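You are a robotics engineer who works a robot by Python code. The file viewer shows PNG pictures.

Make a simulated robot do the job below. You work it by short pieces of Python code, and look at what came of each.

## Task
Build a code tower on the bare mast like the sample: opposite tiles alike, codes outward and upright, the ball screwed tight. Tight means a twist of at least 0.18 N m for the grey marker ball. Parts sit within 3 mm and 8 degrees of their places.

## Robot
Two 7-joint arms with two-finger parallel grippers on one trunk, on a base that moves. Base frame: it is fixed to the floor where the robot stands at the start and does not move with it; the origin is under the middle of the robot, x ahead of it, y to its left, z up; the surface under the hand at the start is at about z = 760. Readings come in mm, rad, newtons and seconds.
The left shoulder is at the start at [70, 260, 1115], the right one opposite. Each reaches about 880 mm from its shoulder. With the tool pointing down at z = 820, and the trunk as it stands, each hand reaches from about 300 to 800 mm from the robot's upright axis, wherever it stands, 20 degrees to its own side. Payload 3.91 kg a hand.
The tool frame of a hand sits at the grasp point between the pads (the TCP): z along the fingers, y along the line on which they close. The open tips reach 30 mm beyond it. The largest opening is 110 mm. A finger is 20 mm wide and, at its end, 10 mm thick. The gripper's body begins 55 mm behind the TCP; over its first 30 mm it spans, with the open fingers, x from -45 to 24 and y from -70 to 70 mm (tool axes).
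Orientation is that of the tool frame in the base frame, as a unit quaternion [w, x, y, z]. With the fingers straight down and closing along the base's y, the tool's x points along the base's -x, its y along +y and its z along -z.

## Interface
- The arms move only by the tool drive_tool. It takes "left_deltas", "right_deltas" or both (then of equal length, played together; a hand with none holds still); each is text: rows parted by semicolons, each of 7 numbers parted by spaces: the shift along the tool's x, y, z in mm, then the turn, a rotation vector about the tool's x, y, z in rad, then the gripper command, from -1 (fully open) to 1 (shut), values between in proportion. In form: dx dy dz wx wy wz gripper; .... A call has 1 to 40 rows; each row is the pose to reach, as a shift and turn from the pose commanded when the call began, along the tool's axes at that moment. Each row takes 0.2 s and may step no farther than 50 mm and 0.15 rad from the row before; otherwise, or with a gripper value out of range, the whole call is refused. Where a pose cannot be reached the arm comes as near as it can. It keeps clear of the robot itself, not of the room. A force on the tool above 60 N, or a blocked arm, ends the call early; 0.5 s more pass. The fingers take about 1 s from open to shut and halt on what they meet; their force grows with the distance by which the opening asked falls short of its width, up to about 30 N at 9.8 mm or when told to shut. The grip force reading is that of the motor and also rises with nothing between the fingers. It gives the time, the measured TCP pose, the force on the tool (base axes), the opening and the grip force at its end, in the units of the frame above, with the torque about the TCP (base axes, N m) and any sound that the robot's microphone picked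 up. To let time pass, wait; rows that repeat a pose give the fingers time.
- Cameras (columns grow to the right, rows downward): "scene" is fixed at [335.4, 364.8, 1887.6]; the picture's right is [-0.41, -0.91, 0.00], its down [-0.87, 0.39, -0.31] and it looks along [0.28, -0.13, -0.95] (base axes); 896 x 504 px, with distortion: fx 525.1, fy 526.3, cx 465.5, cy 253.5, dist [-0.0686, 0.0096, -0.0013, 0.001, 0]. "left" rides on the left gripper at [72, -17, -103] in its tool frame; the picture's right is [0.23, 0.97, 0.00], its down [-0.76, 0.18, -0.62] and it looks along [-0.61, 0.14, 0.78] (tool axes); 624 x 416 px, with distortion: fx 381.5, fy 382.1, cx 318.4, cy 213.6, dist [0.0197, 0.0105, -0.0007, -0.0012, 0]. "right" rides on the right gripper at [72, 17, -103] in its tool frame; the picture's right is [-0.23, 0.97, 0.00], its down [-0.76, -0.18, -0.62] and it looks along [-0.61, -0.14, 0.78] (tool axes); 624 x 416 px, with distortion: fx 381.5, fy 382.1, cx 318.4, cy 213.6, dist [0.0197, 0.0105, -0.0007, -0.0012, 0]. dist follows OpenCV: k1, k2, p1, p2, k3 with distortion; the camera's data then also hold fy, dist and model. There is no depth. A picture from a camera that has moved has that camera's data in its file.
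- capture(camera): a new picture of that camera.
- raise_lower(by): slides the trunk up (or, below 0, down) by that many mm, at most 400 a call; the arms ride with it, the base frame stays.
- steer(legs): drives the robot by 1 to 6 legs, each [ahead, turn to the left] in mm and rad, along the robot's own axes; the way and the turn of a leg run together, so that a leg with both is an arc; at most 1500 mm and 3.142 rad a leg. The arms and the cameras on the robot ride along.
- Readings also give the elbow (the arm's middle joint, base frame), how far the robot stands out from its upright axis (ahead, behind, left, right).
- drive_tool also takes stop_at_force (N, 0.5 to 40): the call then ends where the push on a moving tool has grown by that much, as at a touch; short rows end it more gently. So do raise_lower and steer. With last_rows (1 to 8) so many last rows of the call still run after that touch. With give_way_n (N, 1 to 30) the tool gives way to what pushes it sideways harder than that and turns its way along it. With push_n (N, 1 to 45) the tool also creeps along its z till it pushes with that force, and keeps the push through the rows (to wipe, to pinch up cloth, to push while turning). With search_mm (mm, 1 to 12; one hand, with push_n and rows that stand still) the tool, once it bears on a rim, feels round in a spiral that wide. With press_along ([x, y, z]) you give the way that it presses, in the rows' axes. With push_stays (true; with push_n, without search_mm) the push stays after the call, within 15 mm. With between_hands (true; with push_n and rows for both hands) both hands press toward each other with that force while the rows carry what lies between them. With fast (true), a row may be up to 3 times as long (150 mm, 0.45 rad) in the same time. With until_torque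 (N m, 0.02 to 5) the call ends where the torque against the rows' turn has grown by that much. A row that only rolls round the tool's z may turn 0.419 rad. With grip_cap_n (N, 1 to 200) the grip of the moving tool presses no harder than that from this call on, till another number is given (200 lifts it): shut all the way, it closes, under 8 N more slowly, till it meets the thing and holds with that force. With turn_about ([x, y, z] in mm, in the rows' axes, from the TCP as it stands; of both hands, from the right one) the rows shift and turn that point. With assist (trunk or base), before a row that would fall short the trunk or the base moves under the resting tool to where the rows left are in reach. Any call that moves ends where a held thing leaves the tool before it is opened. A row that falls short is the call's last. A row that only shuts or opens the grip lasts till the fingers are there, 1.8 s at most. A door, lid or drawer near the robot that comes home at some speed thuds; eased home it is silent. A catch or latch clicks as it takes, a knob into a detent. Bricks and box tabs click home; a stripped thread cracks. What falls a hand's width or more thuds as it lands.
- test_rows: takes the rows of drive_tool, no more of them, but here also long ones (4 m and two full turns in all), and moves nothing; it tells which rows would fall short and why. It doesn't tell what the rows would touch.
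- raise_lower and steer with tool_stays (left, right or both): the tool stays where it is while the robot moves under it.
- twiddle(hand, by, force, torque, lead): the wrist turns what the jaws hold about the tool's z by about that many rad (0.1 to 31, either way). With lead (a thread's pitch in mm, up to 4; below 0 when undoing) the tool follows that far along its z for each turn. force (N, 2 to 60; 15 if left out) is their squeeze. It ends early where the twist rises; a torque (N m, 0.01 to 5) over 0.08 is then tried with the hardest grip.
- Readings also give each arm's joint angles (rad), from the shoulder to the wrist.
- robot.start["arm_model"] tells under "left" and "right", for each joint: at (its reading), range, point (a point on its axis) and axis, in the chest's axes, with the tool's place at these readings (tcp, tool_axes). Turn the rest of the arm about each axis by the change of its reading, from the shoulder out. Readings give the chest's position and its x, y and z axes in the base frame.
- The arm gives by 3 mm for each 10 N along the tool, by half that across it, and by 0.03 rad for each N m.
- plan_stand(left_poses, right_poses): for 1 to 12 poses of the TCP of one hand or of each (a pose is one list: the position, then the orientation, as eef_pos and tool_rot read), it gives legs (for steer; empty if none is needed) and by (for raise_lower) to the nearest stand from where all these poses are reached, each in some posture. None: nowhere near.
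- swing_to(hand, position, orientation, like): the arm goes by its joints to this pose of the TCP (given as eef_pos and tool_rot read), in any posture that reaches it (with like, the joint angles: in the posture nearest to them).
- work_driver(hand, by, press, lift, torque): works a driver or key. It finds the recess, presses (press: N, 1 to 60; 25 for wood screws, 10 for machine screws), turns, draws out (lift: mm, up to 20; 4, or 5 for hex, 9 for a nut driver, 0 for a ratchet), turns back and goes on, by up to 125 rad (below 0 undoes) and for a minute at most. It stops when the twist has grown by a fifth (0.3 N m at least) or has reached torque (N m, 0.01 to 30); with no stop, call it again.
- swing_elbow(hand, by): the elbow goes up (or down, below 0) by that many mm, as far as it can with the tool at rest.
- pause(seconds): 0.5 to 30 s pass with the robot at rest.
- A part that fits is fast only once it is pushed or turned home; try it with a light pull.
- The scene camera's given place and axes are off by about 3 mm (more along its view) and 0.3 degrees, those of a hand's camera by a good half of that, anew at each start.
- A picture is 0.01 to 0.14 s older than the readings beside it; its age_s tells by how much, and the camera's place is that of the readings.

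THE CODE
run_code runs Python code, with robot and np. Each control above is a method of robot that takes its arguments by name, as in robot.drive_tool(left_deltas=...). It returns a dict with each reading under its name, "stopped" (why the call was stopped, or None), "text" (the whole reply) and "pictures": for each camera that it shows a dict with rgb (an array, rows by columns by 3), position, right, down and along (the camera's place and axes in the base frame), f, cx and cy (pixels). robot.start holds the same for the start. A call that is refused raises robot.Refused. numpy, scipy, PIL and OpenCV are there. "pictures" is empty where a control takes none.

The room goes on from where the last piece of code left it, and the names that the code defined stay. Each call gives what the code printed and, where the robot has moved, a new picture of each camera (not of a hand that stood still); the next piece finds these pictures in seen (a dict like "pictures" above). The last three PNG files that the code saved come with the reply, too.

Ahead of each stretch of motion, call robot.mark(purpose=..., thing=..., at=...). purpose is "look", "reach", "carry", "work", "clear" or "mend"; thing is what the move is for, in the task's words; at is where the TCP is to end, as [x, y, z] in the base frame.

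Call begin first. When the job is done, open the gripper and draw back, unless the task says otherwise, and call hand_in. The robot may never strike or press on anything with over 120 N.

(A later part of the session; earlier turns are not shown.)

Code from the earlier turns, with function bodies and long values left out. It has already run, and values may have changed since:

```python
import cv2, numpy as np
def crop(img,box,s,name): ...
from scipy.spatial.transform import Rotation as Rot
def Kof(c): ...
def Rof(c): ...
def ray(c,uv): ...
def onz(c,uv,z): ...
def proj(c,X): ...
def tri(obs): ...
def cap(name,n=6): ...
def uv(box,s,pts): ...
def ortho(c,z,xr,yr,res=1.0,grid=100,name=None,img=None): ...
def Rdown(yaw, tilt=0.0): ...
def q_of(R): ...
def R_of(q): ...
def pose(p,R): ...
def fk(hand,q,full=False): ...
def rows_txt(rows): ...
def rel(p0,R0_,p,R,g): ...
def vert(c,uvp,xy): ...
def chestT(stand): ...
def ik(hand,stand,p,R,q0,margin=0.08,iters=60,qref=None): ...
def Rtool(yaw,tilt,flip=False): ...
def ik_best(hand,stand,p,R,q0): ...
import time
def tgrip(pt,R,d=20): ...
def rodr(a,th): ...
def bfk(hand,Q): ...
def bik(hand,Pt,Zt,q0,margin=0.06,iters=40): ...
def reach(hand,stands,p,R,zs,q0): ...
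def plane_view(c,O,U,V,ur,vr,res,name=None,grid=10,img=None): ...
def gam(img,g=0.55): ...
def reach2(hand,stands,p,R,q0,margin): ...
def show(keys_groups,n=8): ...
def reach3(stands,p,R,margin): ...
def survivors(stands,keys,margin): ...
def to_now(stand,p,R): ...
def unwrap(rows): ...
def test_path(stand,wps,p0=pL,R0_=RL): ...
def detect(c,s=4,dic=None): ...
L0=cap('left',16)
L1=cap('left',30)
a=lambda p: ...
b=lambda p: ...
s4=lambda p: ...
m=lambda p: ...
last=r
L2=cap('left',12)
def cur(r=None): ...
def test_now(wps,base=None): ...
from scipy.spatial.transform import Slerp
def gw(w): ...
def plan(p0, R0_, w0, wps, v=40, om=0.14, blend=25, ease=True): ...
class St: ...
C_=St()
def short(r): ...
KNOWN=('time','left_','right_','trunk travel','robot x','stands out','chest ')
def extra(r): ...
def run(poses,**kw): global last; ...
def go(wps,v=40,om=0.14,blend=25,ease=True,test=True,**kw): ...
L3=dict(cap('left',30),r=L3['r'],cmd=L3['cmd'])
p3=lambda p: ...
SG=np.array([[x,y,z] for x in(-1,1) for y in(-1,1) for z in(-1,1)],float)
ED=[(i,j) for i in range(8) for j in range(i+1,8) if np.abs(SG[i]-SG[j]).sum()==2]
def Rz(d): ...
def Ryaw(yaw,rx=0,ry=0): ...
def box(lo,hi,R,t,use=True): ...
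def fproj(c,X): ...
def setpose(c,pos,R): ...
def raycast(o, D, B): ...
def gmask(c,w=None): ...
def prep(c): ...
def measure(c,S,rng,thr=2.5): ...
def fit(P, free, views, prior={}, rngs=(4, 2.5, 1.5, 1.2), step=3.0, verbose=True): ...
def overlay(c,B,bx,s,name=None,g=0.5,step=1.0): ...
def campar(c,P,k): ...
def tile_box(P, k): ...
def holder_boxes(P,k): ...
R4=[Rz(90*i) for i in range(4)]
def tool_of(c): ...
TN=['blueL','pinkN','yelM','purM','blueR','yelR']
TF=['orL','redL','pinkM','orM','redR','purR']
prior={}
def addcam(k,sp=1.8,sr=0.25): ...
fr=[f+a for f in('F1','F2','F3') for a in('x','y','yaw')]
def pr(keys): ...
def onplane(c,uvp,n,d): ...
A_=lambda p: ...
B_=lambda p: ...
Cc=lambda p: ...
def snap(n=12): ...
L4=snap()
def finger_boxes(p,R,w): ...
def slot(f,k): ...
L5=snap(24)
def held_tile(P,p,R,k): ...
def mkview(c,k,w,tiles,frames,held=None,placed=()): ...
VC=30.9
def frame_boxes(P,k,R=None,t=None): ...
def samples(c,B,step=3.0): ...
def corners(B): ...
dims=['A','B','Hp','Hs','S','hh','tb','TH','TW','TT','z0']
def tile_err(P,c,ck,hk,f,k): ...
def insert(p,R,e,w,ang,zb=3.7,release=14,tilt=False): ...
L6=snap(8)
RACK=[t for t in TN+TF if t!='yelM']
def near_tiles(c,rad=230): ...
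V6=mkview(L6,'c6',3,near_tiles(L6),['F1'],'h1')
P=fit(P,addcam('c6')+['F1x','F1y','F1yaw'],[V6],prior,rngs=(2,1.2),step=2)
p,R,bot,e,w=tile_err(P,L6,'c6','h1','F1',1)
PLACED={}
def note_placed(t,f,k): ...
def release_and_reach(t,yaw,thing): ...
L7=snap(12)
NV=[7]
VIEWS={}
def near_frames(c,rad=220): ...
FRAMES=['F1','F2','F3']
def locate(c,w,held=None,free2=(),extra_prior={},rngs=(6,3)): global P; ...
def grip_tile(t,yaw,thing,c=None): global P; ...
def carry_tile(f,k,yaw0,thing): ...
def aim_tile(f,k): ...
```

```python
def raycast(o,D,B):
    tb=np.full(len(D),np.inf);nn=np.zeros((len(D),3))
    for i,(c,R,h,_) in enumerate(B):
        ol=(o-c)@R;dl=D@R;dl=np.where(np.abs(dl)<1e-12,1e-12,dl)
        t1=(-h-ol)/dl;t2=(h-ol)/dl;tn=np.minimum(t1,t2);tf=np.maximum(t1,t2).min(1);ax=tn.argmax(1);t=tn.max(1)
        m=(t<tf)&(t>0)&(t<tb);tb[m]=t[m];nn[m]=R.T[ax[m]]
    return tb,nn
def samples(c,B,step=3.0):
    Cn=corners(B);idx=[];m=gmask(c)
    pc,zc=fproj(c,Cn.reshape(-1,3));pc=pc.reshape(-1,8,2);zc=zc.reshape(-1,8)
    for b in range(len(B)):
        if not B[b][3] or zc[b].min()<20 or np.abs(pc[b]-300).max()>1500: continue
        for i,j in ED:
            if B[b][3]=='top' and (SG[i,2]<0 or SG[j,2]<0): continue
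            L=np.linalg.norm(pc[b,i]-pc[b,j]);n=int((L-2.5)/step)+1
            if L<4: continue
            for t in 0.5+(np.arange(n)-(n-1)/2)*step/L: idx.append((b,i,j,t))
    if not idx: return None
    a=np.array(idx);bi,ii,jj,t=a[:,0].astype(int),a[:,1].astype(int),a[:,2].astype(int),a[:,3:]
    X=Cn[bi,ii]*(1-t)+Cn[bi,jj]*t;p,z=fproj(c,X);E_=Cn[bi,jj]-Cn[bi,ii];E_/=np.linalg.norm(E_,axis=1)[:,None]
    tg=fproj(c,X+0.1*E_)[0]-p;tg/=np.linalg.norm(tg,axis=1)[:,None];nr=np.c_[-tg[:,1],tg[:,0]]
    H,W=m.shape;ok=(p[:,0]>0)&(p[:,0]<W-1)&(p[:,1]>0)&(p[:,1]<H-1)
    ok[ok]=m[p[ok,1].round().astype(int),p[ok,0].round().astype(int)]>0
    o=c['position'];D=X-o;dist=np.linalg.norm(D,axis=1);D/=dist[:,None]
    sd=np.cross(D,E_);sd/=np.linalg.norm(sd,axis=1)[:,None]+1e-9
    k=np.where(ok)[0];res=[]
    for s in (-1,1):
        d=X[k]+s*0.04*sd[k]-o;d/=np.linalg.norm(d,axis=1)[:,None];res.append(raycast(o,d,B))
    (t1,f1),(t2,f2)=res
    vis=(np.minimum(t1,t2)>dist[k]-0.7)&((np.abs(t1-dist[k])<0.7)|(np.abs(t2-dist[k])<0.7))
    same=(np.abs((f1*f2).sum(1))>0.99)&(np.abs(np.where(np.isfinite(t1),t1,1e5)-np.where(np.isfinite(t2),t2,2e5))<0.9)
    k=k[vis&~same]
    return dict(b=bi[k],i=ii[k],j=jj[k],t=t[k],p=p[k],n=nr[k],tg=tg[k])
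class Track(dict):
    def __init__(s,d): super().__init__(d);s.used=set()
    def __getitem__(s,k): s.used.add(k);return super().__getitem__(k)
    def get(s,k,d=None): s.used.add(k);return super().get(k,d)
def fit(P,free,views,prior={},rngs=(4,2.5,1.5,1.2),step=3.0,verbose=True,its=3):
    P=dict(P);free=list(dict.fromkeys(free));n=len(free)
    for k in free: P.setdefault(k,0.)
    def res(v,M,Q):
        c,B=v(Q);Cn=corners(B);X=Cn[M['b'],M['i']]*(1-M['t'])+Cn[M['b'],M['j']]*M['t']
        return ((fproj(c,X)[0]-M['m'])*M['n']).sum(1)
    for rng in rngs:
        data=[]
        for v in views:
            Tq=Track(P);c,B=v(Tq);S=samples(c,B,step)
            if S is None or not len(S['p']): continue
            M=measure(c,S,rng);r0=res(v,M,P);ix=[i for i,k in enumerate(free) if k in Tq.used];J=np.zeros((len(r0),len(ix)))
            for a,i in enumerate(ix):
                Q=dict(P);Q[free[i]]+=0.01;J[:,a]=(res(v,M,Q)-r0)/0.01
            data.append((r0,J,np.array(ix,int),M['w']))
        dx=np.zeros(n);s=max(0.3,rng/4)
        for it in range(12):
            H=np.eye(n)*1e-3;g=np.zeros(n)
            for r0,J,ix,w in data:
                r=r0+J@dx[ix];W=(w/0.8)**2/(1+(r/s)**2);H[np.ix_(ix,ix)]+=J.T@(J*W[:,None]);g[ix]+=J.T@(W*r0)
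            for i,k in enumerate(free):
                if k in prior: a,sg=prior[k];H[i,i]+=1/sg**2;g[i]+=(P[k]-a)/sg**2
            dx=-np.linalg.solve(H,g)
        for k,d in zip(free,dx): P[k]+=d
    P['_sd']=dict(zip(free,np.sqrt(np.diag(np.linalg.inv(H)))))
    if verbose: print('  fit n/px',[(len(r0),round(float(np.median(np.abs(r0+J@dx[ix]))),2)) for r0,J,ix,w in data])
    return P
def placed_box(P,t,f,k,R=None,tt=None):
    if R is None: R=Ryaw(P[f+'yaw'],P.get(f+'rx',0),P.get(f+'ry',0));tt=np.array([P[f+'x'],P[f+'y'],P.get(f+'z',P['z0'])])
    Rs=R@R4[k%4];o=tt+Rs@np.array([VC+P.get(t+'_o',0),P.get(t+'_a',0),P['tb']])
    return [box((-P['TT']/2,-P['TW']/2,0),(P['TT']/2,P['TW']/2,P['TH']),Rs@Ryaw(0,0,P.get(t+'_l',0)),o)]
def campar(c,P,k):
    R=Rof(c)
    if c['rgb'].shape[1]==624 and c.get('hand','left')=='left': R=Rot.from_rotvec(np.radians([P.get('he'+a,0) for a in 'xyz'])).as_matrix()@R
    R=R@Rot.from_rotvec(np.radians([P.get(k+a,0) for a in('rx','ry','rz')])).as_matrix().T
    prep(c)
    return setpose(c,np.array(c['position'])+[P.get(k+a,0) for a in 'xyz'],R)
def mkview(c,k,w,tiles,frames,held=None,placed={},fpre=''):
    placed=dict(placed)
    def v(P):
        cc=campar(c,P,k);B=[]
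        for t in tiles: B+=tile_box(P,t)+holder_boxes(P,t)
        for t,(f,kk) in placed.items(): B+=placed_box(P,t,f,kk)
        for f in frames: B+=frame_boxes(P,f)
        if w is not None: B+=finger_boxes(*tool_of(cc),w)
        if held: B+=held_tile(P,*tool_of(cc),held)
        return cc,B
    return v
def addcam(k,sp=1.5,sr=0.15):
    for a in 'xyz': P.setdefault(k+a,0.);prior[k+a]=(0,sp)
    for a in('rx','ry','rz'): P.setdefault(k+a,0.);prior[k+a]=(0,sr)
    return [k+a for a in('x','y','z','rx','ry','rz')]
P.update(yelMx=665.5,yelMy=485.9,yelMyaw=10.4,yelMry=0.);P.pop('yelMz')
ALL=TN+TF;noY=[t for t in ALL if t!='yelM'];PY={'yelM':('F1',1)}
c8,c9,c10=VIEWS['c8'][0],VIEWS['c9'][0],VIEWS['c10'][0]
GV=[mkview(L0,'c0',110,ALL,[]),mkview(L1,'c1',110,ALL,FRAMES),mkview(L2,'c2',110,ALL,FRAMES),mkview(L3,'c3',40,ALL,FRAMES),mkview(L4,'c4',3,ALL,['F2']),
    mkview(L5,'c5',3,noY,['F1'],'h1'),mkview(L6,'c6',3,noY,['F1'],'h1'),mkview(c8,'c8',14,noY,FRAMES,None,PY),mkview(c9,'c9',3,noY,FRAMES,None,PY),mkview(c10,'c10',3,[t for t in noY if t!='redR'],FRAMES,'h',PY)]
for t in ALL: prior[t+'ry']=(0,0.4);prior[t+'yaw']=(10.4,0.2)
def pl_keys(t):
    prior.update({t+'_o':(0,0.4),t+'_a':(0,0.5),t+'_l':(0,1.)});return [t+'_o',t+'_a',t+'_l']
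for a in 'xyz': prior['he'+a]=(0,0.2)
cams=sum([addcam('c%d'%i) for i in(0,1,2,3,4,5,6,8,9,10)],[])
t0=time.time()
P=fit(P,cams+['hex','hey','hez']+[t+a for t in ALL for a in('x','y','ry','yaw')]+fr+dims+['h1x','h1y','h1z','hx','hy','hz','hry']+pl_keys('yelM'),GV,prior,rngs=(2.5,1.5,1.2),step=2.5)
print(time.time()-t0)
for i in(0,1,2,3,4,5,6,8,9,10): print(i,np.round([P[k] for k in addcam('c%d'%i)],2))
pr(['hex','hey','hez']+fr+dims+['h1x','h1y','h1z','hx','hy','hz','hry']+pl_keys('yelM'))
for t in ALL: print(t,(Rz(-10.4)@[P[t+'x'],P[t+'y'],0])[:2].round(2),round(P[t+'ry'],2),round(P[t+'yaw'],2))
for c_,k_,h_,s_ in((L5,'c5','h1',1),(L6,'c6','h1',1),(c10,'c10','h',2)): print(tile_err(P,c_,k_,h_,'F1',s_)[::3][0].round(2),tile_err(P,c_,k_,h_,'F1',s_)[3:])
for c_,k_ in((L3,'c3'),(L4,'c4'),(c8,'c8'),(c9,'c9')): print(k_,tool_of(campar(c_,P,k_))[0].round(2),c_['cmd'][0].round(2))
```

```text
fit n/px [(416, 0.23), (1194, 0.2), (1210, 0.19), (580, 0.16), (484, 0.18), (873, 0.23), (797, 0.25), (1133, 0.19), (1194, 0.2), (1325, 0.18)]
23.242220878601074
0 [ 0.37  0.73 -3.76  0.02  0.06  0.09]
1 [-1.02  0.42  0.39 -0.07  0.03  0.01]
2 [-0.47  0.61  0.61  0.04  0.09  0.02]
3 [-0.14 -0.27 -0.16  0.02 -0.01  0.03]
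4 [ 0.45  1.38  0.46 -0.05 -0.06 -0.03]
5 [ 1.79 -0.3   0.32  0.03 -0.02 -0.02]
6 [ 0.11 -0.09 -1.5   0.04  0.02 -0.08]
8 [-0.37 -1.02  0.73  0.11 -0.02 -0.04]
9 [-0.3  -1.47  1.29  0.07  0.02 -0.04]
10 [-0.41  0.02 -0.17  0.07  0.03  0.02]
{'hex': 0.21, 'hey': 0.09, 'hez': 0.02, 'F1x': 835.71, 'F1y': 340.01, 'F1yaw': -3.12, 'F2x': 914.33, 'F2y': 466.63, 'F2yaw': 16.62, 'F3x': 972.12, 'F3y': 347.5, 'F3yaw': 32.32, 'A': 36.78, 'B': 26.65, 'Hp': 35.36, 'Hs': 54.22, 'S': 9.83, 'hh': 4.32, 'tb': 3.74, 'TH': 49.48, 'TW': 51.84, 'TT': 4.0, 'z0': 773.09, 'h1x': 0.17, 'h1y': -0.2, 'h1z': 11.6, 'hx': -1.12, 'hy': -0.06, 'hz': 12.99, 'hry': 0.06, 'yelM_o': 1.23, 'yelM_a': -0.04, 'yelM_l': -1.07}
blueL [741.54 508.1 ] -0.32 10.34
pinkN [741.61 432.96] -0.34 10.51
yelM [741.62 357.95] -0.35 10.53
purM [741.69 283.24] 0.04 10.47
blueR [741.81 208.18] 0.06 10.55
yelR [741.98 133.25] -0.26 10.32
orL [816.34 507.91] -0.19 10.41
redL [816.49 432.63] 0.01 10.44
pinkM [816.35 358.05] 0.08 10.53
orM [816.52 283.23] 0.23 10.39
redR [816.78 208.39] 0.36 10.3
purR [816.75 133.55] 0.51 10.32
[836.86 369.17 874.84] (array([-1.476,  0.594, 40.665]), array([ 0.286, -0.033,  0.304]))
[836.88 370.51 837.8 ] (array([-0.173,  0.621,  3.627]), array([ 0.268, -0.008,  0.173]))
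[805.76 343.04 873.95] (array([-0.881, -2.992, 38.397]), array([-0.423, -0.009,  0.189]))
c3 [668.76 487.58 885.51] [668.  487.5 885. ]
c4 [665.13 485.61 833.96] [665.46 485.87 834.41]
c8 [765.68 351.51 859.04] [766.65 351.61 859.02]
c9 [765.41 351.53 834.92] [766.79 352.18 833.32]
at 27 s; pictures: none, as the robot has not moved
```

```python
for i,t in enumerate(TN+TF):
    q=Rz(10.4)@[741.7 if i<6 else 816.55,507.9-74.9*(i%6),0]
    P[t+'x'],P[t+'y'],P[t+'ry'],P[t+'yaw']=q[0],q[1],0.,10.42
    prior[t+'x']=(q[0],0.4);prior[t+'y']=(q[1],0.4)
def locate(c,w,held=None,free2=(),extra_prior={},rngs=(6,3)):
    global P
    NV[0]+=1;k='c%d'%NV[0];c['gam']=0.6;c.pop('g',None)
    fr=near_frames(c);pl={t:v for t,v in PLACED.items() if v[0] in fr}
    V=mkview(c,k,w,near_tiles(c),fr,held,pl)
    cam=addcam(k);P=fit(P,cam,[V],prior,rngs=rngs,verbose=False)
    fk_=[f+a for f in fr for a in('x','y','yaw')]
    pr_=dict(prior);pr_.update({a:(P[a],0.6) for a in fk_});pr_.update(extra_prior)
    P=fit(P,cam+list(free2)+fk_+sum([pl_keys(t) for t in pl],[]),[V],dict(prior,**pr_),rngs=(2.5,1.5,1.2),step=2)
    VIEWS[k]=(c,V)
    p,R=tool_of(campar(c,P,k))
    print(' ',k,'tool',p.round(2),'vs cmd',(p-C_.p).round(2),np.degrees(Rot.from_matrix(R@C_.R.T).as_rotvec()).round(2))
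    return k,V,p,R
def note_placed(t,f,k): PLACED[t]=(f,k);pl_keys(t)
def nudge(p,R,e,w,ang,gap=1.8):
    Rs=Rz(ang);C_.p,C_.R=np.array(p),R.copy()
    Rn=Rz(-w[2])@R
    p1=p-Rs@np.array([e[0],e[1],0]);dz=min(0,-(e[2]-P['Hp']-gap))
    return run([(p+(p1-p)*0.7+[0,0,dz*0.4],Rn,0),(p1+[0,0,dz],Rn,0)])
def insert(p,R,e,w,ang,zb=None):
    zb=P['tb']-0.3 if zb is None else zb
    Rs=Rz(ang);C_.p,C_.R=np.array(p),R.copy()
    Rn=Rz(-w[2])@R;p1=p-Rs@np.array([e[0],e[1],0]);top=e[2]-P['Hp']
    z1=-max(top-1.5,0)
    zs=[z1*0.5,z1-1.5]+list(np.linspace(z1-1.5,-(e[2]-zb),8)[1:])
    return run([(p1+[0,0,z],Rn,0) for z in zs],stop_at_force=6)
p,R,bot,e,w=tile_err(P,c10,'c10','h','F1',2)
prior.update(hx=(P['hx'],0.4),hy=(-0.15,0.2),hz=(P['hz'],0.3))
nudge(p,R,e,w,slot('F1',2)[1])
AIM=aim_tile('F1',2)
```

```text
t 27.4 p [804.8 340.7 870.8] dR [-0.32  0.02 -0.28] F [-0.1, 0.1, -0.9] T [0.01, 0.02, 0.01] w 2.8 gf 29.3 q [0.065, 2.011, -0.6, 1.909, -0.942, 0.25, -2.29] stop None | cmd [804.7 340.1 872.7] ["left joints allow a turn about the tool's z of: [0.698, -5.411]"]
  fit n/px [(1358, 0.16)]
  c11 tool [804.96 339.95 872.64] vs cmd [ 0.24 -0.15 -0.08] [-0.11  0.04 -0.38]
  err out/along/up [-0.2  0.1 37.1] rot [-0.32 -0.04 -0.41]
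{'hx': -1.14, 'hy': -0.02, 'hz': 12.97, 'hry': 0.05, 'F1x': 835.68, 'F1y': 339.9, 'F1yaw': -3.09}
at 27 s; pictures: scene, left, a.png
```

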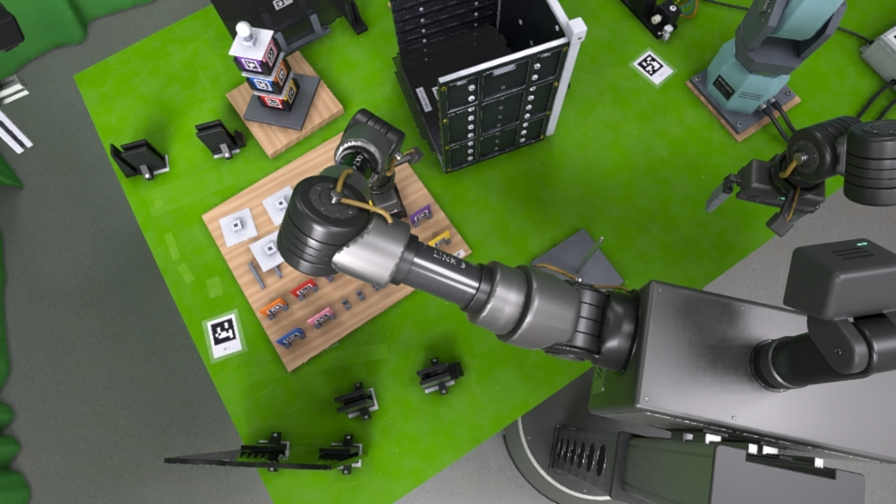

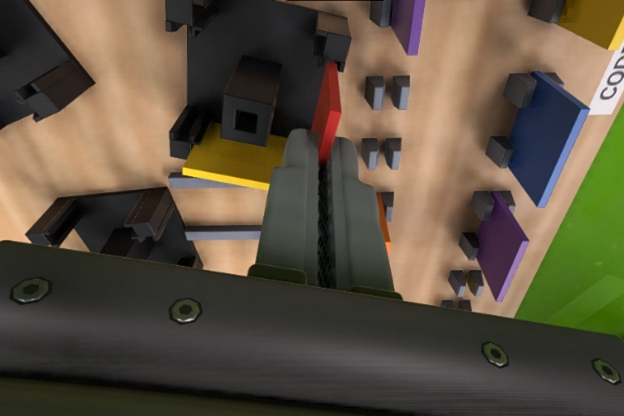

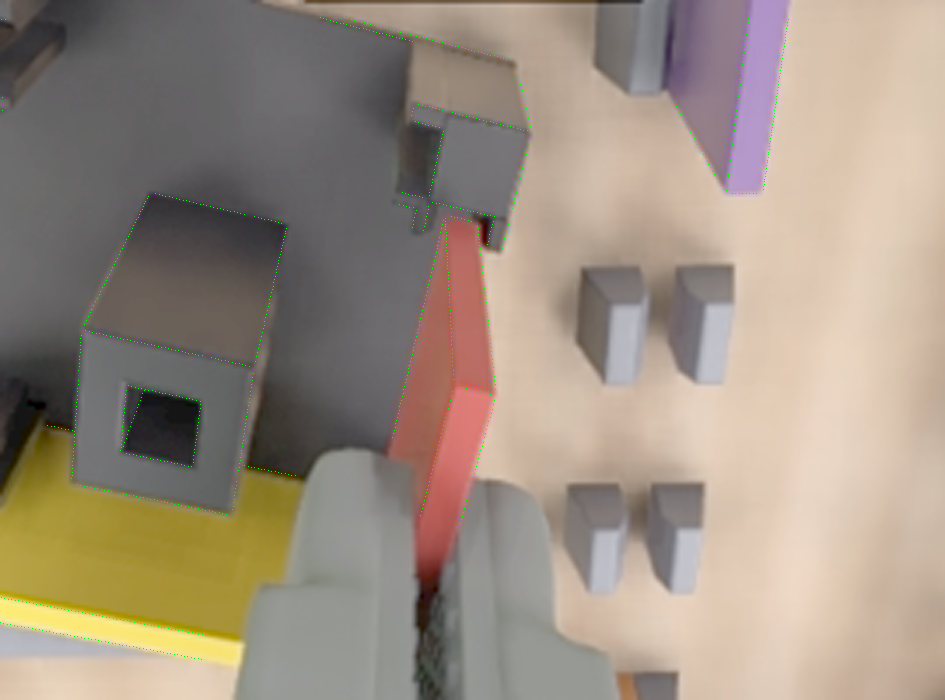

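```python
def seat(t,f,k,thing):
    p,R,e,w,ang=AIM
    robot.mark(purpose='carry',thing=thing,at=(p-[0,0,e[2]-3.5]).tolist())
    r=insert(p,R,e,w*[1,1,0.6],ang)
    assert not r['stopped'],'stopped'
    c=snap(8);ck,V,p,R=locate(c,3,'h',['hx','hz'])
    p,R,bot,e,w=tile_err(P,c,ck,'h',f,k);print('  seated err',e.round(2),w.round(2));pr(['hx','hz',f+'x',f+'y',f+'yaw'])
    assert e[2]<5.2
    C_.p=p;note_placed(t,f,k)
def grip_tile(t,yaw,thing,c=None):
    global P
    c=c or snap()
    k,V,p,R=locate(c,14,None,[t+'x',t+'y',t+'ry'])
    assert np.linalg.norm(p-C_.p)<6
    C_.p=p;C_.R=Slerp([0,1],Rot.from_matrix([C_.R,R]))(0.6).as_matrix()
    tgt=np.array([P[t+'x'],P[t+'y'],P['z0']+P['TH']+11.5]);Rn=Rdown(yaw)
    robot.mark(purpose='reach',thing=thing,at=tgt.tolist())
    run(plan(C_.p,C_.R,14,[(tgt+[0,0,17],Rn,14),(tgt,Rn,14)],v=14,blend=5)+[(tgt,Rn,0)])
    assert 2<last['left_grip_width']<4.5
    c=snap(8);k,V,p,R=locate(c,3,None,[t+'x',t+'y',t+'ry'])
    h=R.T@(np.array([P[t+'x'],P[t+'y'],P['z0']+P['TH']])-p);print('  in hand',h)
    P.update(hx=h[0],hy=-0.15,hz=h[2],hry=0.);prior.update(hx=(h[0],0.5),hy=(-0.15,0.2),hz=(h[2],0.4),hry=(0,0.3))
    C_.p=p;RACK.remove(t)
def carry_tile(f,k,yaw0,thing):
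    sp_,ang=slot(f,k);yaw=yaw0+(ang-190.4);Rn=Rdown(yaw)
    hov=sp_+[0,0,P['Hp']+4.5+P['TH']]-Rn@np.array([P['hx'],P['hy'],P['hz']])
    robot.mark(purpose='carry',thing=thing,at=(hov-[0,0,36]).tolist())
    go([(np.r_[C_.p[:2],903],C_.R,0),((hov[0],hov[1],903),Rn,0),(hov,Rn,0)],v=[25,40,20],blend=[16,16])
    return aim_tile(f,k)
def aim_tile(f,k):
    c=snap(20)
    ck,V,p,R=locate(c,3,'h',['hx','hy','hz','hry'],{f+a:(P[f+a],1.5) for a in('x','y','yaw')})
    p,R,bot,e,w=tile_err(P,c,ck,'h',f,k);print('  err out/along/up',e.round(2),'rot',w.round(2));pr(['hx','hy','hz','hry',f+'x',f+'y',f+'yaw'])
    overlay(*V(P),(200,0,470,200),3,'a.png',0.45)
    return p,R,e,w,slot(f,k)[1]
def short(r):
    p,R=cur(r)
    return 't %.1f p %s F %s w %.1f stop %s'%(r['time'],p.round(1),r['left_contact_force'],r['left_grip_width'],r['stopped'])
KNOWN=KNOWN+('left joints allow',)
seat('redR','F1',2,'red tile')
release_and_reach('yelR',-259.6,'yellow tile')
grip_tile('yelR',-259.6,'yellow tile')
AIM=carry_tile('F1',3,-259.6,'yellow tile')
```

```text
t 29.6 p [805.6 341.9 837.2] F [-0.9, -0.6, -0.3] w 2.8 stop None | cmd [804.8 340.1 839. ] []
  fit n/px [(1368, 0.22)]
  c12 tool [804.56 340.72 839.18] vs cmd [-0.2   0.66  0.2 ] [0.05 0.06 0.26]
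  seated err [ 0.24 -1.38  3.65] [-0.37 -0.1  -0.34]
{'hx': -1.09, 'hz': 12.96, 'F1x': 835.59, 'F1y': 339.41, 'F1yaw': -2.65}
t 30.4 p [804.  339.4 835.7] F [0.5, 0.1, 0.3] w 13.9 stop None | cmd [804.6 340.7 839.2] []
t 32.5 p [706.4 264.9 860.4] F [-0.1, -0.1, -0.4] w 13.9 stop None | cmd [705.4 265.1 860.6] []
  fit n/px [(962, 0.19)]
  c13 tool [705.05 265.06 861.6 ] vs cmd [-0.38 -0.04  1.02] [-0.07 -0.01  0.  ]
t 34.2 p [706.2 263.9 832.4] F [0.6, -0.7, 0.2] w 2.7 stop None | cmd [705.5 264.9 834.1] []
  fit n/px [(750, 0.23)]
  c14 tool [706.32 264.05 833.96] vs cmd [ 0.78 -0.84 -0.12] [-0.07  0.01 -0.  ]
  in hand [-1.005 -0.137 11.383]
t 37.8 p [833.8 308.1 870.5] F [0.3, 0.1, -0.7] w 2.7 stop None | cmd [835.  308.1 873.8] []
  fit n/px [(999, 0.21)]
  c15 tool [834.32 307.92 872.78] vs cmd [-0.65 -0.23 -1.04] [0.05 0.17 0.05]
  err out/along/up [ 0.67 -1.31 38.74] rot [-0.34  0.04  0.18]
{'hx': -1.29, 'hy': -0.19, 'hz': 11.47, 'hry': -0.16, 'F1x': 835.61, 'F1y': 339.69, 'F1yaw': -2.89}
at 38 s; pictures: scene, left, a.png
```

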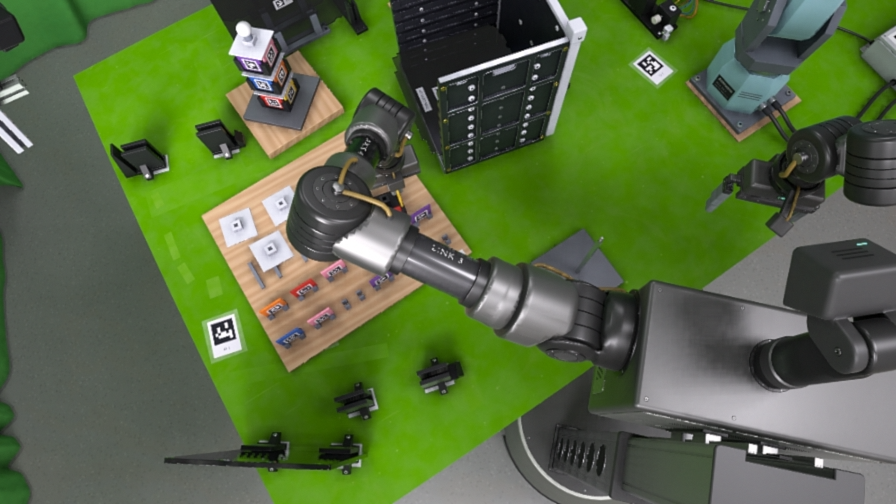

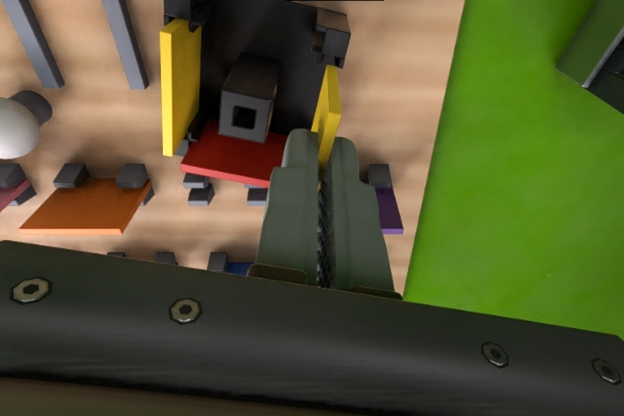

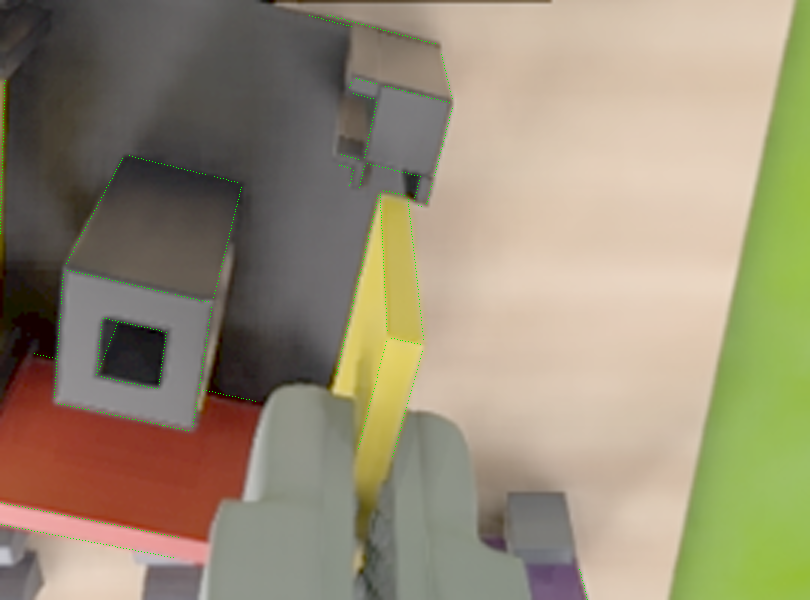

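```python
seat('yelR','F1',3,'yellow tile')
release_and_reach('redL',-259.6,'red tile')
grip_tile('redL',-259.6,'red tile')
AIM=carry_tile('F1',4,-259.6,'red tile')
```

```text
t 40.0 p [834.9 308.7 837.5] F [-0.2, 0.7, 0.0] w 2.7 stop None | cmd [835.7 308.5 837.5] []
  fit n/px [(1031, 0.24)]
  c16 tool [835.56 308.83 837.72] vs cmd [-0.1   0.31  0.24] [-0.13 -0.13  0.  ]
  seated err [ 0.27 -0.3   3.64] [-0.2  -0.08  0.12]
{'hx': -1.2, 'hz': 11.51, 'F1x': 836.08, 'F1y': 340.11, 'F1yaw': -2.93}
t 40.8 p [834.5 309.1 837.3] F [-0.4, -0.2, 0.4] w 14.0 stop None | cmd [835.6 308.8 837.7] []
t 44.0 p [724.2 573.  856.9] F [0.4, 1.3, 0.7] w 14.0 stop None | cmd [725.  573.3 860.6] []
  fit n/px [(419, 0.11)]
  c17 tool [725.16 573.33 859.33] vs cmd [ 0.19  0.04 -1.25] [-0.15 -0.11  0.07]
t 45.9 p [724.1 573.6 831.8] F [-0.7, -0.4, 0.1] w 2.9 stop None | cmd [725.1 573.6 834.1] []
  fit n/px [(467, 0.16)]
  c18 tool [724.99 573.52 834.02] vs cmd [-0.08 -0.06 -0.06] [-0.02 -0.09  0.19]
  in hand [ 0.024 -0.31  11.445]
t 51.7 p [867.2 338.1 872.8] F [0.4, 0.2, -0.1] w 2.9 stop None | cmd [867.1 338.5 873.9] []
  fit n/px [(1871, 0.21)]
  c19 tool [867.05 338.69 873.77] vs cmd [-0.04  0.19 -0.11] [-0.51 -0.14  0.15]
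  err out/along/up [ 0.73 -0.3  39.74] rot [-0.54 -0.16 -0.02]
{'hx': -0.0, 'hy': -0.08, 'hz': 11.46, 'hry': -0.04, 'F1x': 835.54, 'F1y': 339.94, 'F1yaw': -2.77}
at 52 s; pictures: scene, left, a.png
```

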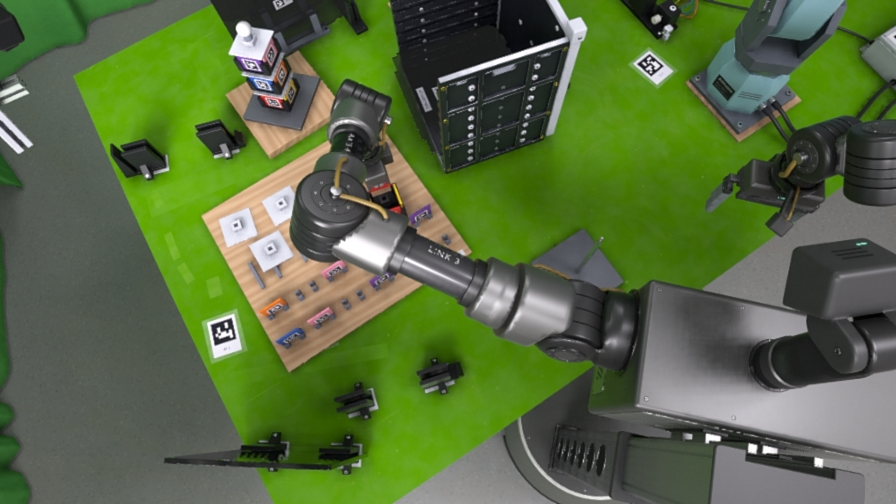

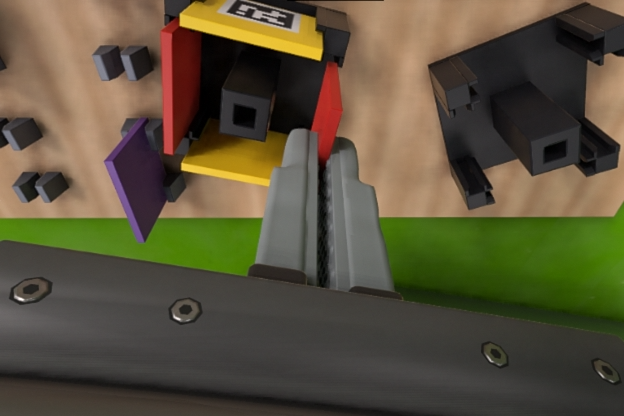

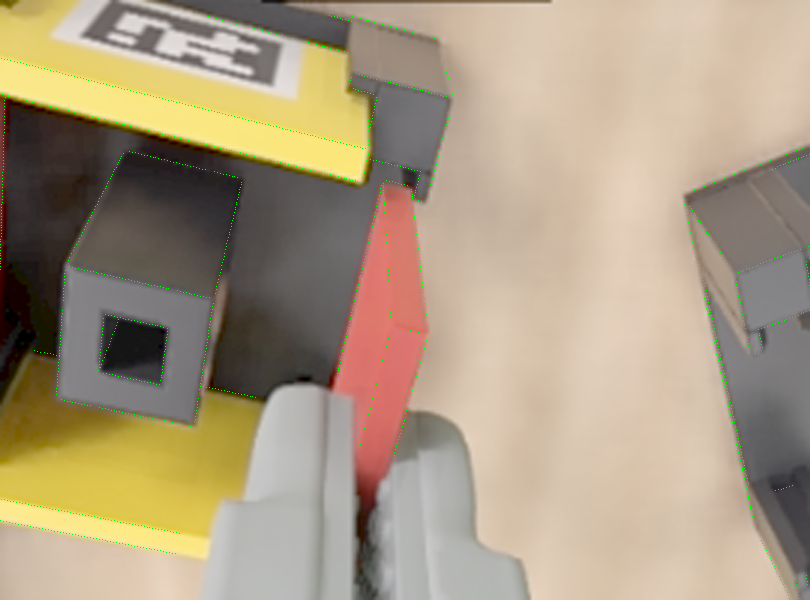

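```python
seat('redL','F1',4,'red tile')
release_and_reach('orL',-79.6,'orange tile')
grip_tile('orL',-79.6,'orange tile')
AIM=carry_tile('F2',1,-79.6,'orange tile')
```

```text
t 53.9 p [865.6 340.8 837.3] F [-0.8, -0.6, -1.0] w 2.9 stop None | cmd [866.3 339.  837.5] []
  fit n/px [(1942, 0.25)]
  c20 tool [866.18 339.73 838.06] vs cmd [-0.16  0.71  0.59] [-0.02  0.03 -0.14]
  seated err [ 0.28 -0.05  3.98] [-0.57 -0.14 -0.29]
{'hx': 0.06, 'hz': 11.5, 'F1x': 835.07, 'F1y': 340.67, 'F1yaw': -2.63}
t 54.4 p [866.1 339.4 837. ] F [0.3, -0.1, -0.3] w 13.8 stop None | cmd [866.2 339.7 838.1] []
t 57.6 p [712.7 647.6 861.2] F [-0.4, 0.5, -0.1] w 13.8 stop None | cmd [711.4 647.  860.6] []
  fit n/px [(505, 0.23)]
  c21 tool [713.37 646.93 863.52] vs cmd [ 1.92 -0.03  2.95] [ 0.13  0.06 -0.25]
t 59.5 p [710.4 648.6 831.4] F [0.0, 0.1, -1.1] w 3.2 stop None | cmd [711.6 647.  834.1] []
  fit n/px [(458, 0.29)]
  c22 tool [711.73 647.37 833.71] vs cmd [ 0.12  0.4  -0.36] [0.08 0.14 0.03]
  in hand [-0.221 -0.267 11.138]
t 63.6 p [904.1 496.3 871.4] F [0.3, 0.6, -0.3] w 3.2 stop None | cmd [905.8 496.2 873.6] []
  fit n/px [(1077, 0.26)]
  c23 tool [904.08 495.02 872.48] vs cmd [-1.67 -1.14 -1.09] [0.03 0.04 0.24]
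  err out/along/up [-0.44  1.05 38.79] rot [-0.09 -0.04  0.14]
{'hx': -0.16, 'hy': -0.14, 'hz': 11.12, 'hry': 0.12, 'F2x': 913.71, 'F2y': 466.3, 'F2yaw': 16.72}
at 64 s; pictures: scene, left, a.png
```

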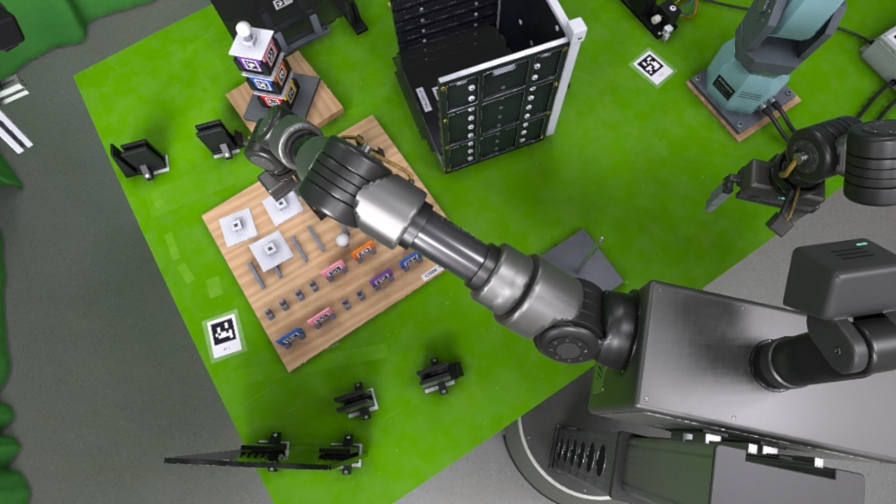

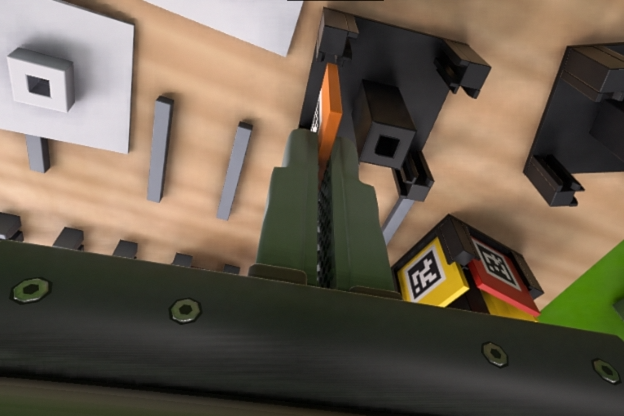

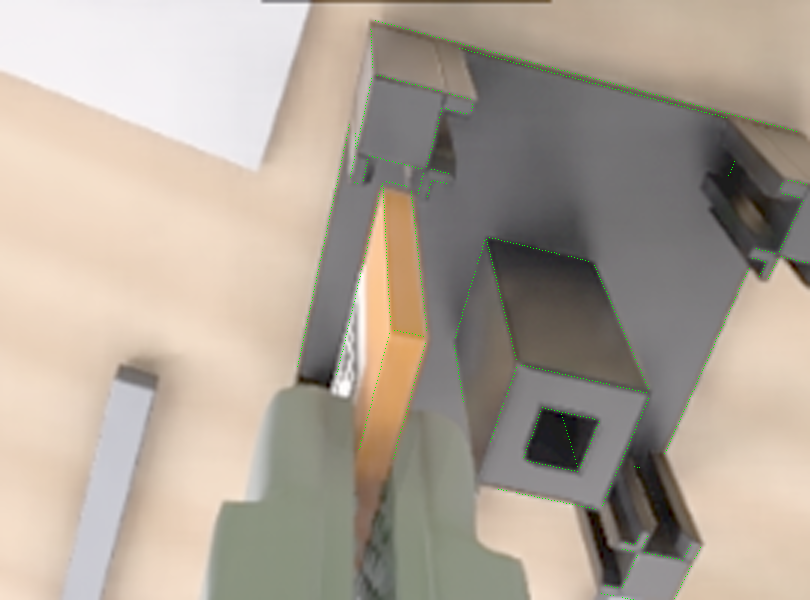

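```python
seat('orL','F2',1,'orange tile')
release_and_reach('orM',-259.6,'orange tile')
grip_tile('orM',-259.6,'orange tile')
AIM=carry_tile('F2',3,-259.6,'orange tile')
```

```text
t 65.8 p [905.6 498.  835.2] F [0.2, -0.9, -0.1] w 3.2 stop None | cmd [905.  495.7 837.1] []
  fit n/px [(1030, 0.29)]
  c24 tool [905.38 496.02 837.45] vs cmd [0.43 0.28 0.31] [0.03 0.15 0.1 ]
  seated err [ 0.12 -0.31  3.76] [ 0.04 -0.11  0.16]
{'hx': -0.24, 'hz': 11.12, 'F2x': 913.64, 'F2y': 466.38, 'F2yaw': 16.72}
t 66.7 p [905.4 497.7 834.7] F [-0.4, -1.0, 0.8] w 14.3 stop None | cmd [905.4 496.  837.5] []
t 70.6 p [751.3 427.  859.1] F [-0.1, 0.1, 0.2] w 14.3 stop None | cmd [752.  426.  860.6] []
  fit n/px [(648, 0.18)]
  c25 tool [752.33 426.85 859.91] vs cmd [ 0.32  0.89 -0.67] [ 0.47 -0.24 -0.29]
t 72.2 p [751.6 427.  832.9] F [-0.2, 0.1, 0.1] w 2.8 stop None | cmd [752.1 426.1 834.1] []
  fit n/px [(516, 0.11)]
  c26 tool [751.87 426.54 834.99] vs cmd [-0.2   0.46  0.92] [-0.    0.04 -0.24]
  in hand [ 0.371  0.103 12.417]
t 76.2 p [921.2 435.5 872.4] F [-0.1, -0.3, 0.3] w 2.8 stop None | cmd [922.8 436.2 874.9] []
  fit n/px [(1536, 0.22)]
  c27 tool [921.77 435.35 873.28] vs cmd [-1.04 -0.81 -1.57] [-0.31  0.29 -0.04]
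  err out/along/up [ 1.36 -1.56 38.3 ] rot [-0.4  -0.21 -0.17]
{'hx': 0.22, 'hy': -0.05, 'hz': 12.4, 'hry': -0.03, 'F2x': 913.85, 'F2y': 466.47, 'F2yaw': 16.7}
at 76 s; pictures: scene, left, a.png
```

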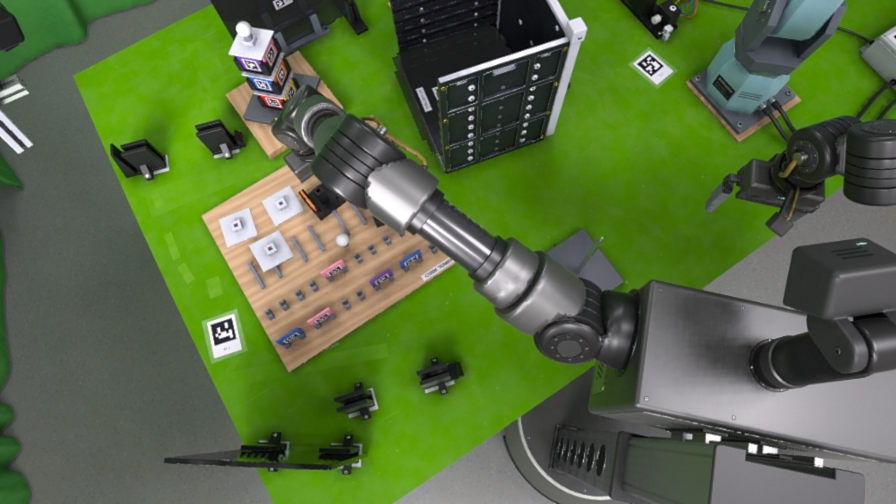

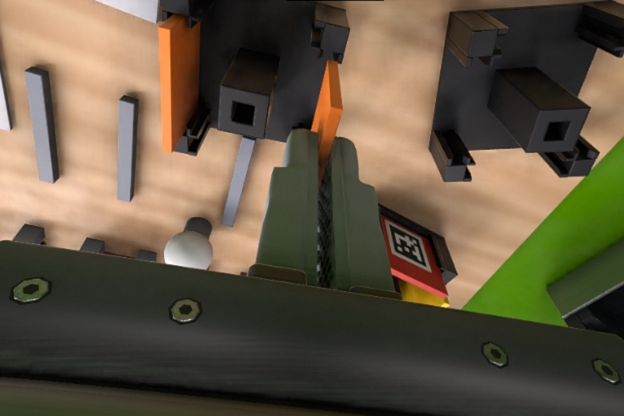

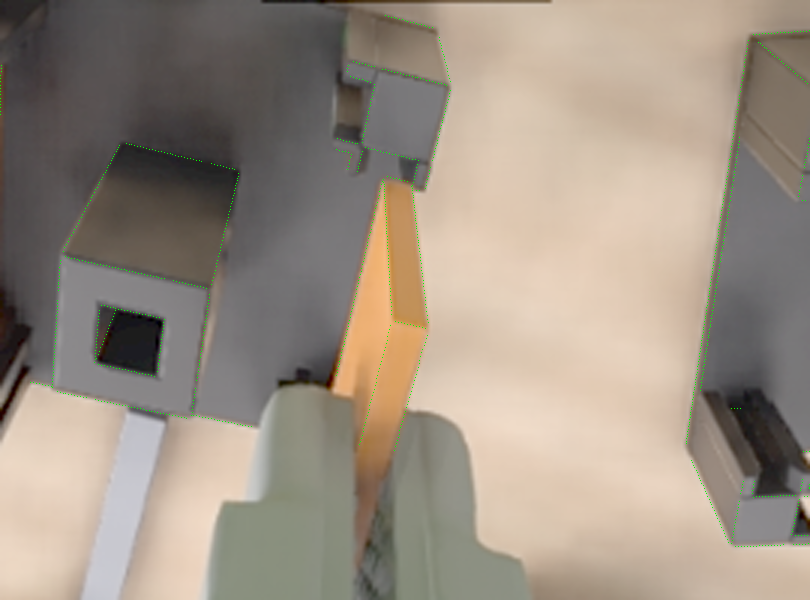

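```python
def insert(p,R,e,w,ang,zb=None):
    zb=P['tb']-0.3 if zb is None else zb
    Rs=Rz(ang);C_.p,C_.R=np.array(p),R.copy()
    Rn=Rz(-w[2])@R;p1=p-Rs@np.array([e[0],e[1],0]);top=e[2]-P['Hp']
    z1=-max(top-1.0,0.5)
    zs=[z1*0.3,z1*0.8,z1-2]+list(np.linspace(z1-2,-(e[2]-zb),8)[1:])
    return run([(p1+[0,0,z],Rn,0) for z in zs],stop_at_force=6)
seat('orM','F2',3,'orange tile')
release_and_reach('blueL',-79.6,'blue tile')
grip_tile('blueL',-79.6,'blue tile')
AIM=carry_tile('F2',0,-79.6,'blue tile')
```

```text
t 78.6 p [923.8 437.7 838.1] F [0.7, 0.0, -0.3] w 2.8 stop None | cmd [922.9 437.1 838.4] []
  fit n/px [(1685, 0.27)]
  c28 tool [922.91 437.28 838.62] vs cmd [0.04 0.18 0.2 ] [ 0.01 -0.03 -0.07]
  seated err [-0.15 -0.05  3.63] [-0.37 -0.21  0.24]
{'hx': 0.25, 'hz': 12.41, 'F2x': 914.24, 'F2y': 466.59, 'F2yaw': 16.32}
t 79.1 p [923.9 437.5 837.9] F [1.1, 0.4, -0.2] w 13.9 stop None | cmd [922.9 437.3 838.6] []
t 82.7 p [638.7 634.  859.3] F [0.6, 0.1, 0.0] w 13.9 stop None | cmd [637.8 633.4 860.6] []
  fit n/px [(73, 0.42)]
  c29 tool [637.5  634.11 861.04] vs cmd [-0.33  0.66  0.46] [ 0.02 -0.43 -0.21]
t 84.4 p [637.8 632.9 833.4] F [-2.3, -0.7, 0.2] w 3.1 stop None | cmd [637.9 633.4 834.1] []
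  fit n/px [(88, 0.28)]
  c30 tool [638.35 632.68 833.5 ] vs cmd [ 0.47 -0.72 -0.58] [0.16 0.29 0.31]
  in hand [ 0.72  -0.333 10.928]
t 90.4 p [946.  477.7 870.8] F [-0.2, -0.2, -0.2] w 3.1 stop None | cmd [943.5 475.9 873.4] []
  fit n/px [(939, 0.19)]
  c31 tool [944.15 477.29 872.06] vs cmd [ 0.6   1.37 -1.31] [ 0.29 -0.03  0.22]
  err out/along/up [ 0.66  0.45 38.44] rot [ 0.13 -0.11  0.14]
{'hx': 1.38, 'hy': -0.22, 'hz': 11.04, 'hry': 0.14, 'F2x': 914.67, 'F2y': 466.88, 'F2yaw': 16.4}
at 90 s; pictures: scene, left, a.png
```

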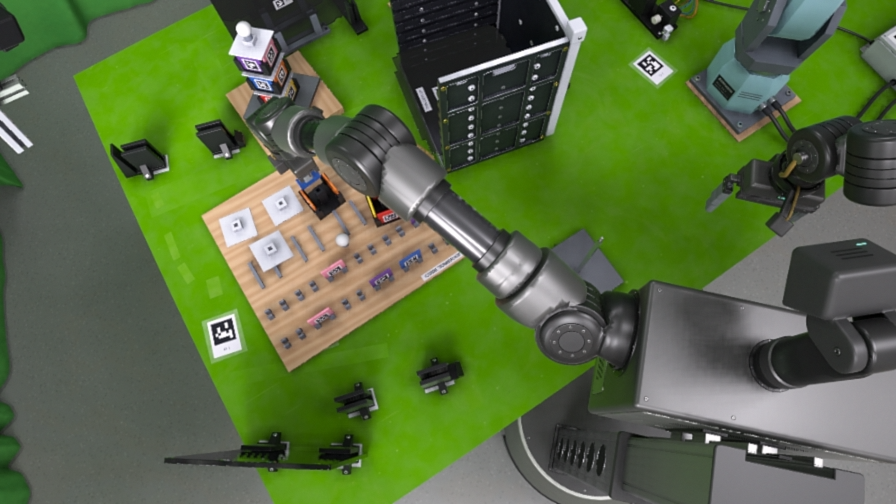

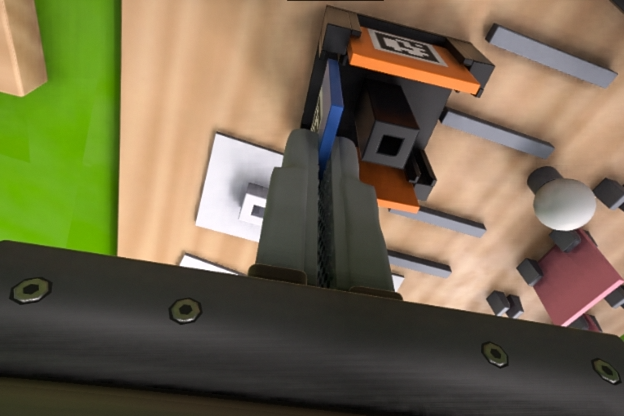

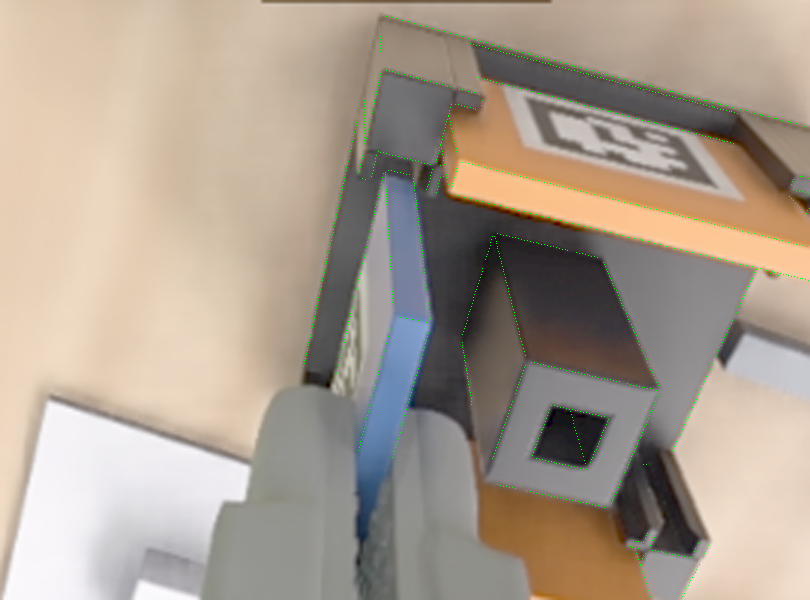

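```python
c,V=VIEWS['c31']
Q=fit(P,addcam('c31')+['hx','hy','hz','hry'],[V],dict(prior,hx=(1,3),hz=(11.5,3)),rngs=(1.5,1.2),step=2)
print([round(Q[k],2) for k in('hx','hz','hry')],tile_err(Q,c,'c31','h','F2',0)[3])
assert abs(tile_err(Q,c,'c31','h','F2',0)[3][1]-AIM[2][1])<0.35
prior.update(hx=(P['hx'],0.4))
seat('blueL','F2',0,'blue tile')
release_and_reach('blueR',-259.6,'blue tile')
grip_tile('blueR',-259.6,'blue tile')
AIM=carry_tile('F2',2,-259.6,'blue tile')
```

```text
fit n/px [(938, 0.2)]
[np.float64(1.58), np.float64(10.72), np.float64(0.14)] [ 0.713  0.249 38.762]
t 92.7 p [943.6 477.3 836.6] F [0.5, -0.1, 2.1] w 3.1 stop None | cmd [943.6 476.7 837.1] []
  fit n/px [(999, 0.21)]
  c32 tool [943.43 476.54 837.95] vs cmd [-0.21 -0.14  0.89] [-0.03  0.05  0.05]
  seated err [-0.3  -0.15  4.41] [ 0.11 -0.05  0.17]
{'hx': 1.5, 'hz': 10.96, 'F2x': 914.67, 'F2y': 466.86, 'F2yaw': 16.34}
t 93.3 p [943.3 477.2 834.9] F [0.9, 0.8, -0.9] w 13.7 stop None | cmd [943.4 476.5 838. ] []
t 96.2 p [692.  338.6 859.5] F [-0.4, 0.1, 0.1] w 13.7 stop None | cmd [691.9 338.8 860.6] []
  fit n/px [(376, 0.15)]
  c33 tool [691.37 339.38 861.11] vs cmd [-0.54  0.61  0.54] [0.38 0.25 0.3 ]
t 98.0 p [691.6 339.1 833.1] F [-2.1, -0.8, -0.2] w 3.0 stop None | cmd [692.1 338.9 834.1] []
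  fit n/px [(279, 0.18)]
  c34 tool [692.35 337.74 834.51] vs cmd [ 0.28 -1.19  0.44] [ 0.14  0.04 -0.19]
  in hand [-1.16   0.051 11.941]
t 100.8 p [886.3 457.  872.8] F [0.4, -0.4, 0.2] w 3.0 stop None | cmd [885.2 457.  874.4] []
  fit n/px [(1218, 0.22)]
  c35 tool [886.31 456.8  873.55] vs cmd [ 1.1  -0.21 -0.83] [ 0.17  0.13 -0.23]
  err out/along/up [-1.26 -0.24 39.03] rot [-0.27 -0.08 -0.22]
{'hx': -1.25, 'hy': -0.05, 'hz': 11.96, 'hry': -0.07, 'F2x': 914.36, 'F2y': 466.36, 'F2yaw': 16.33}
at 101 s; pictures: scene, left, a.png
```

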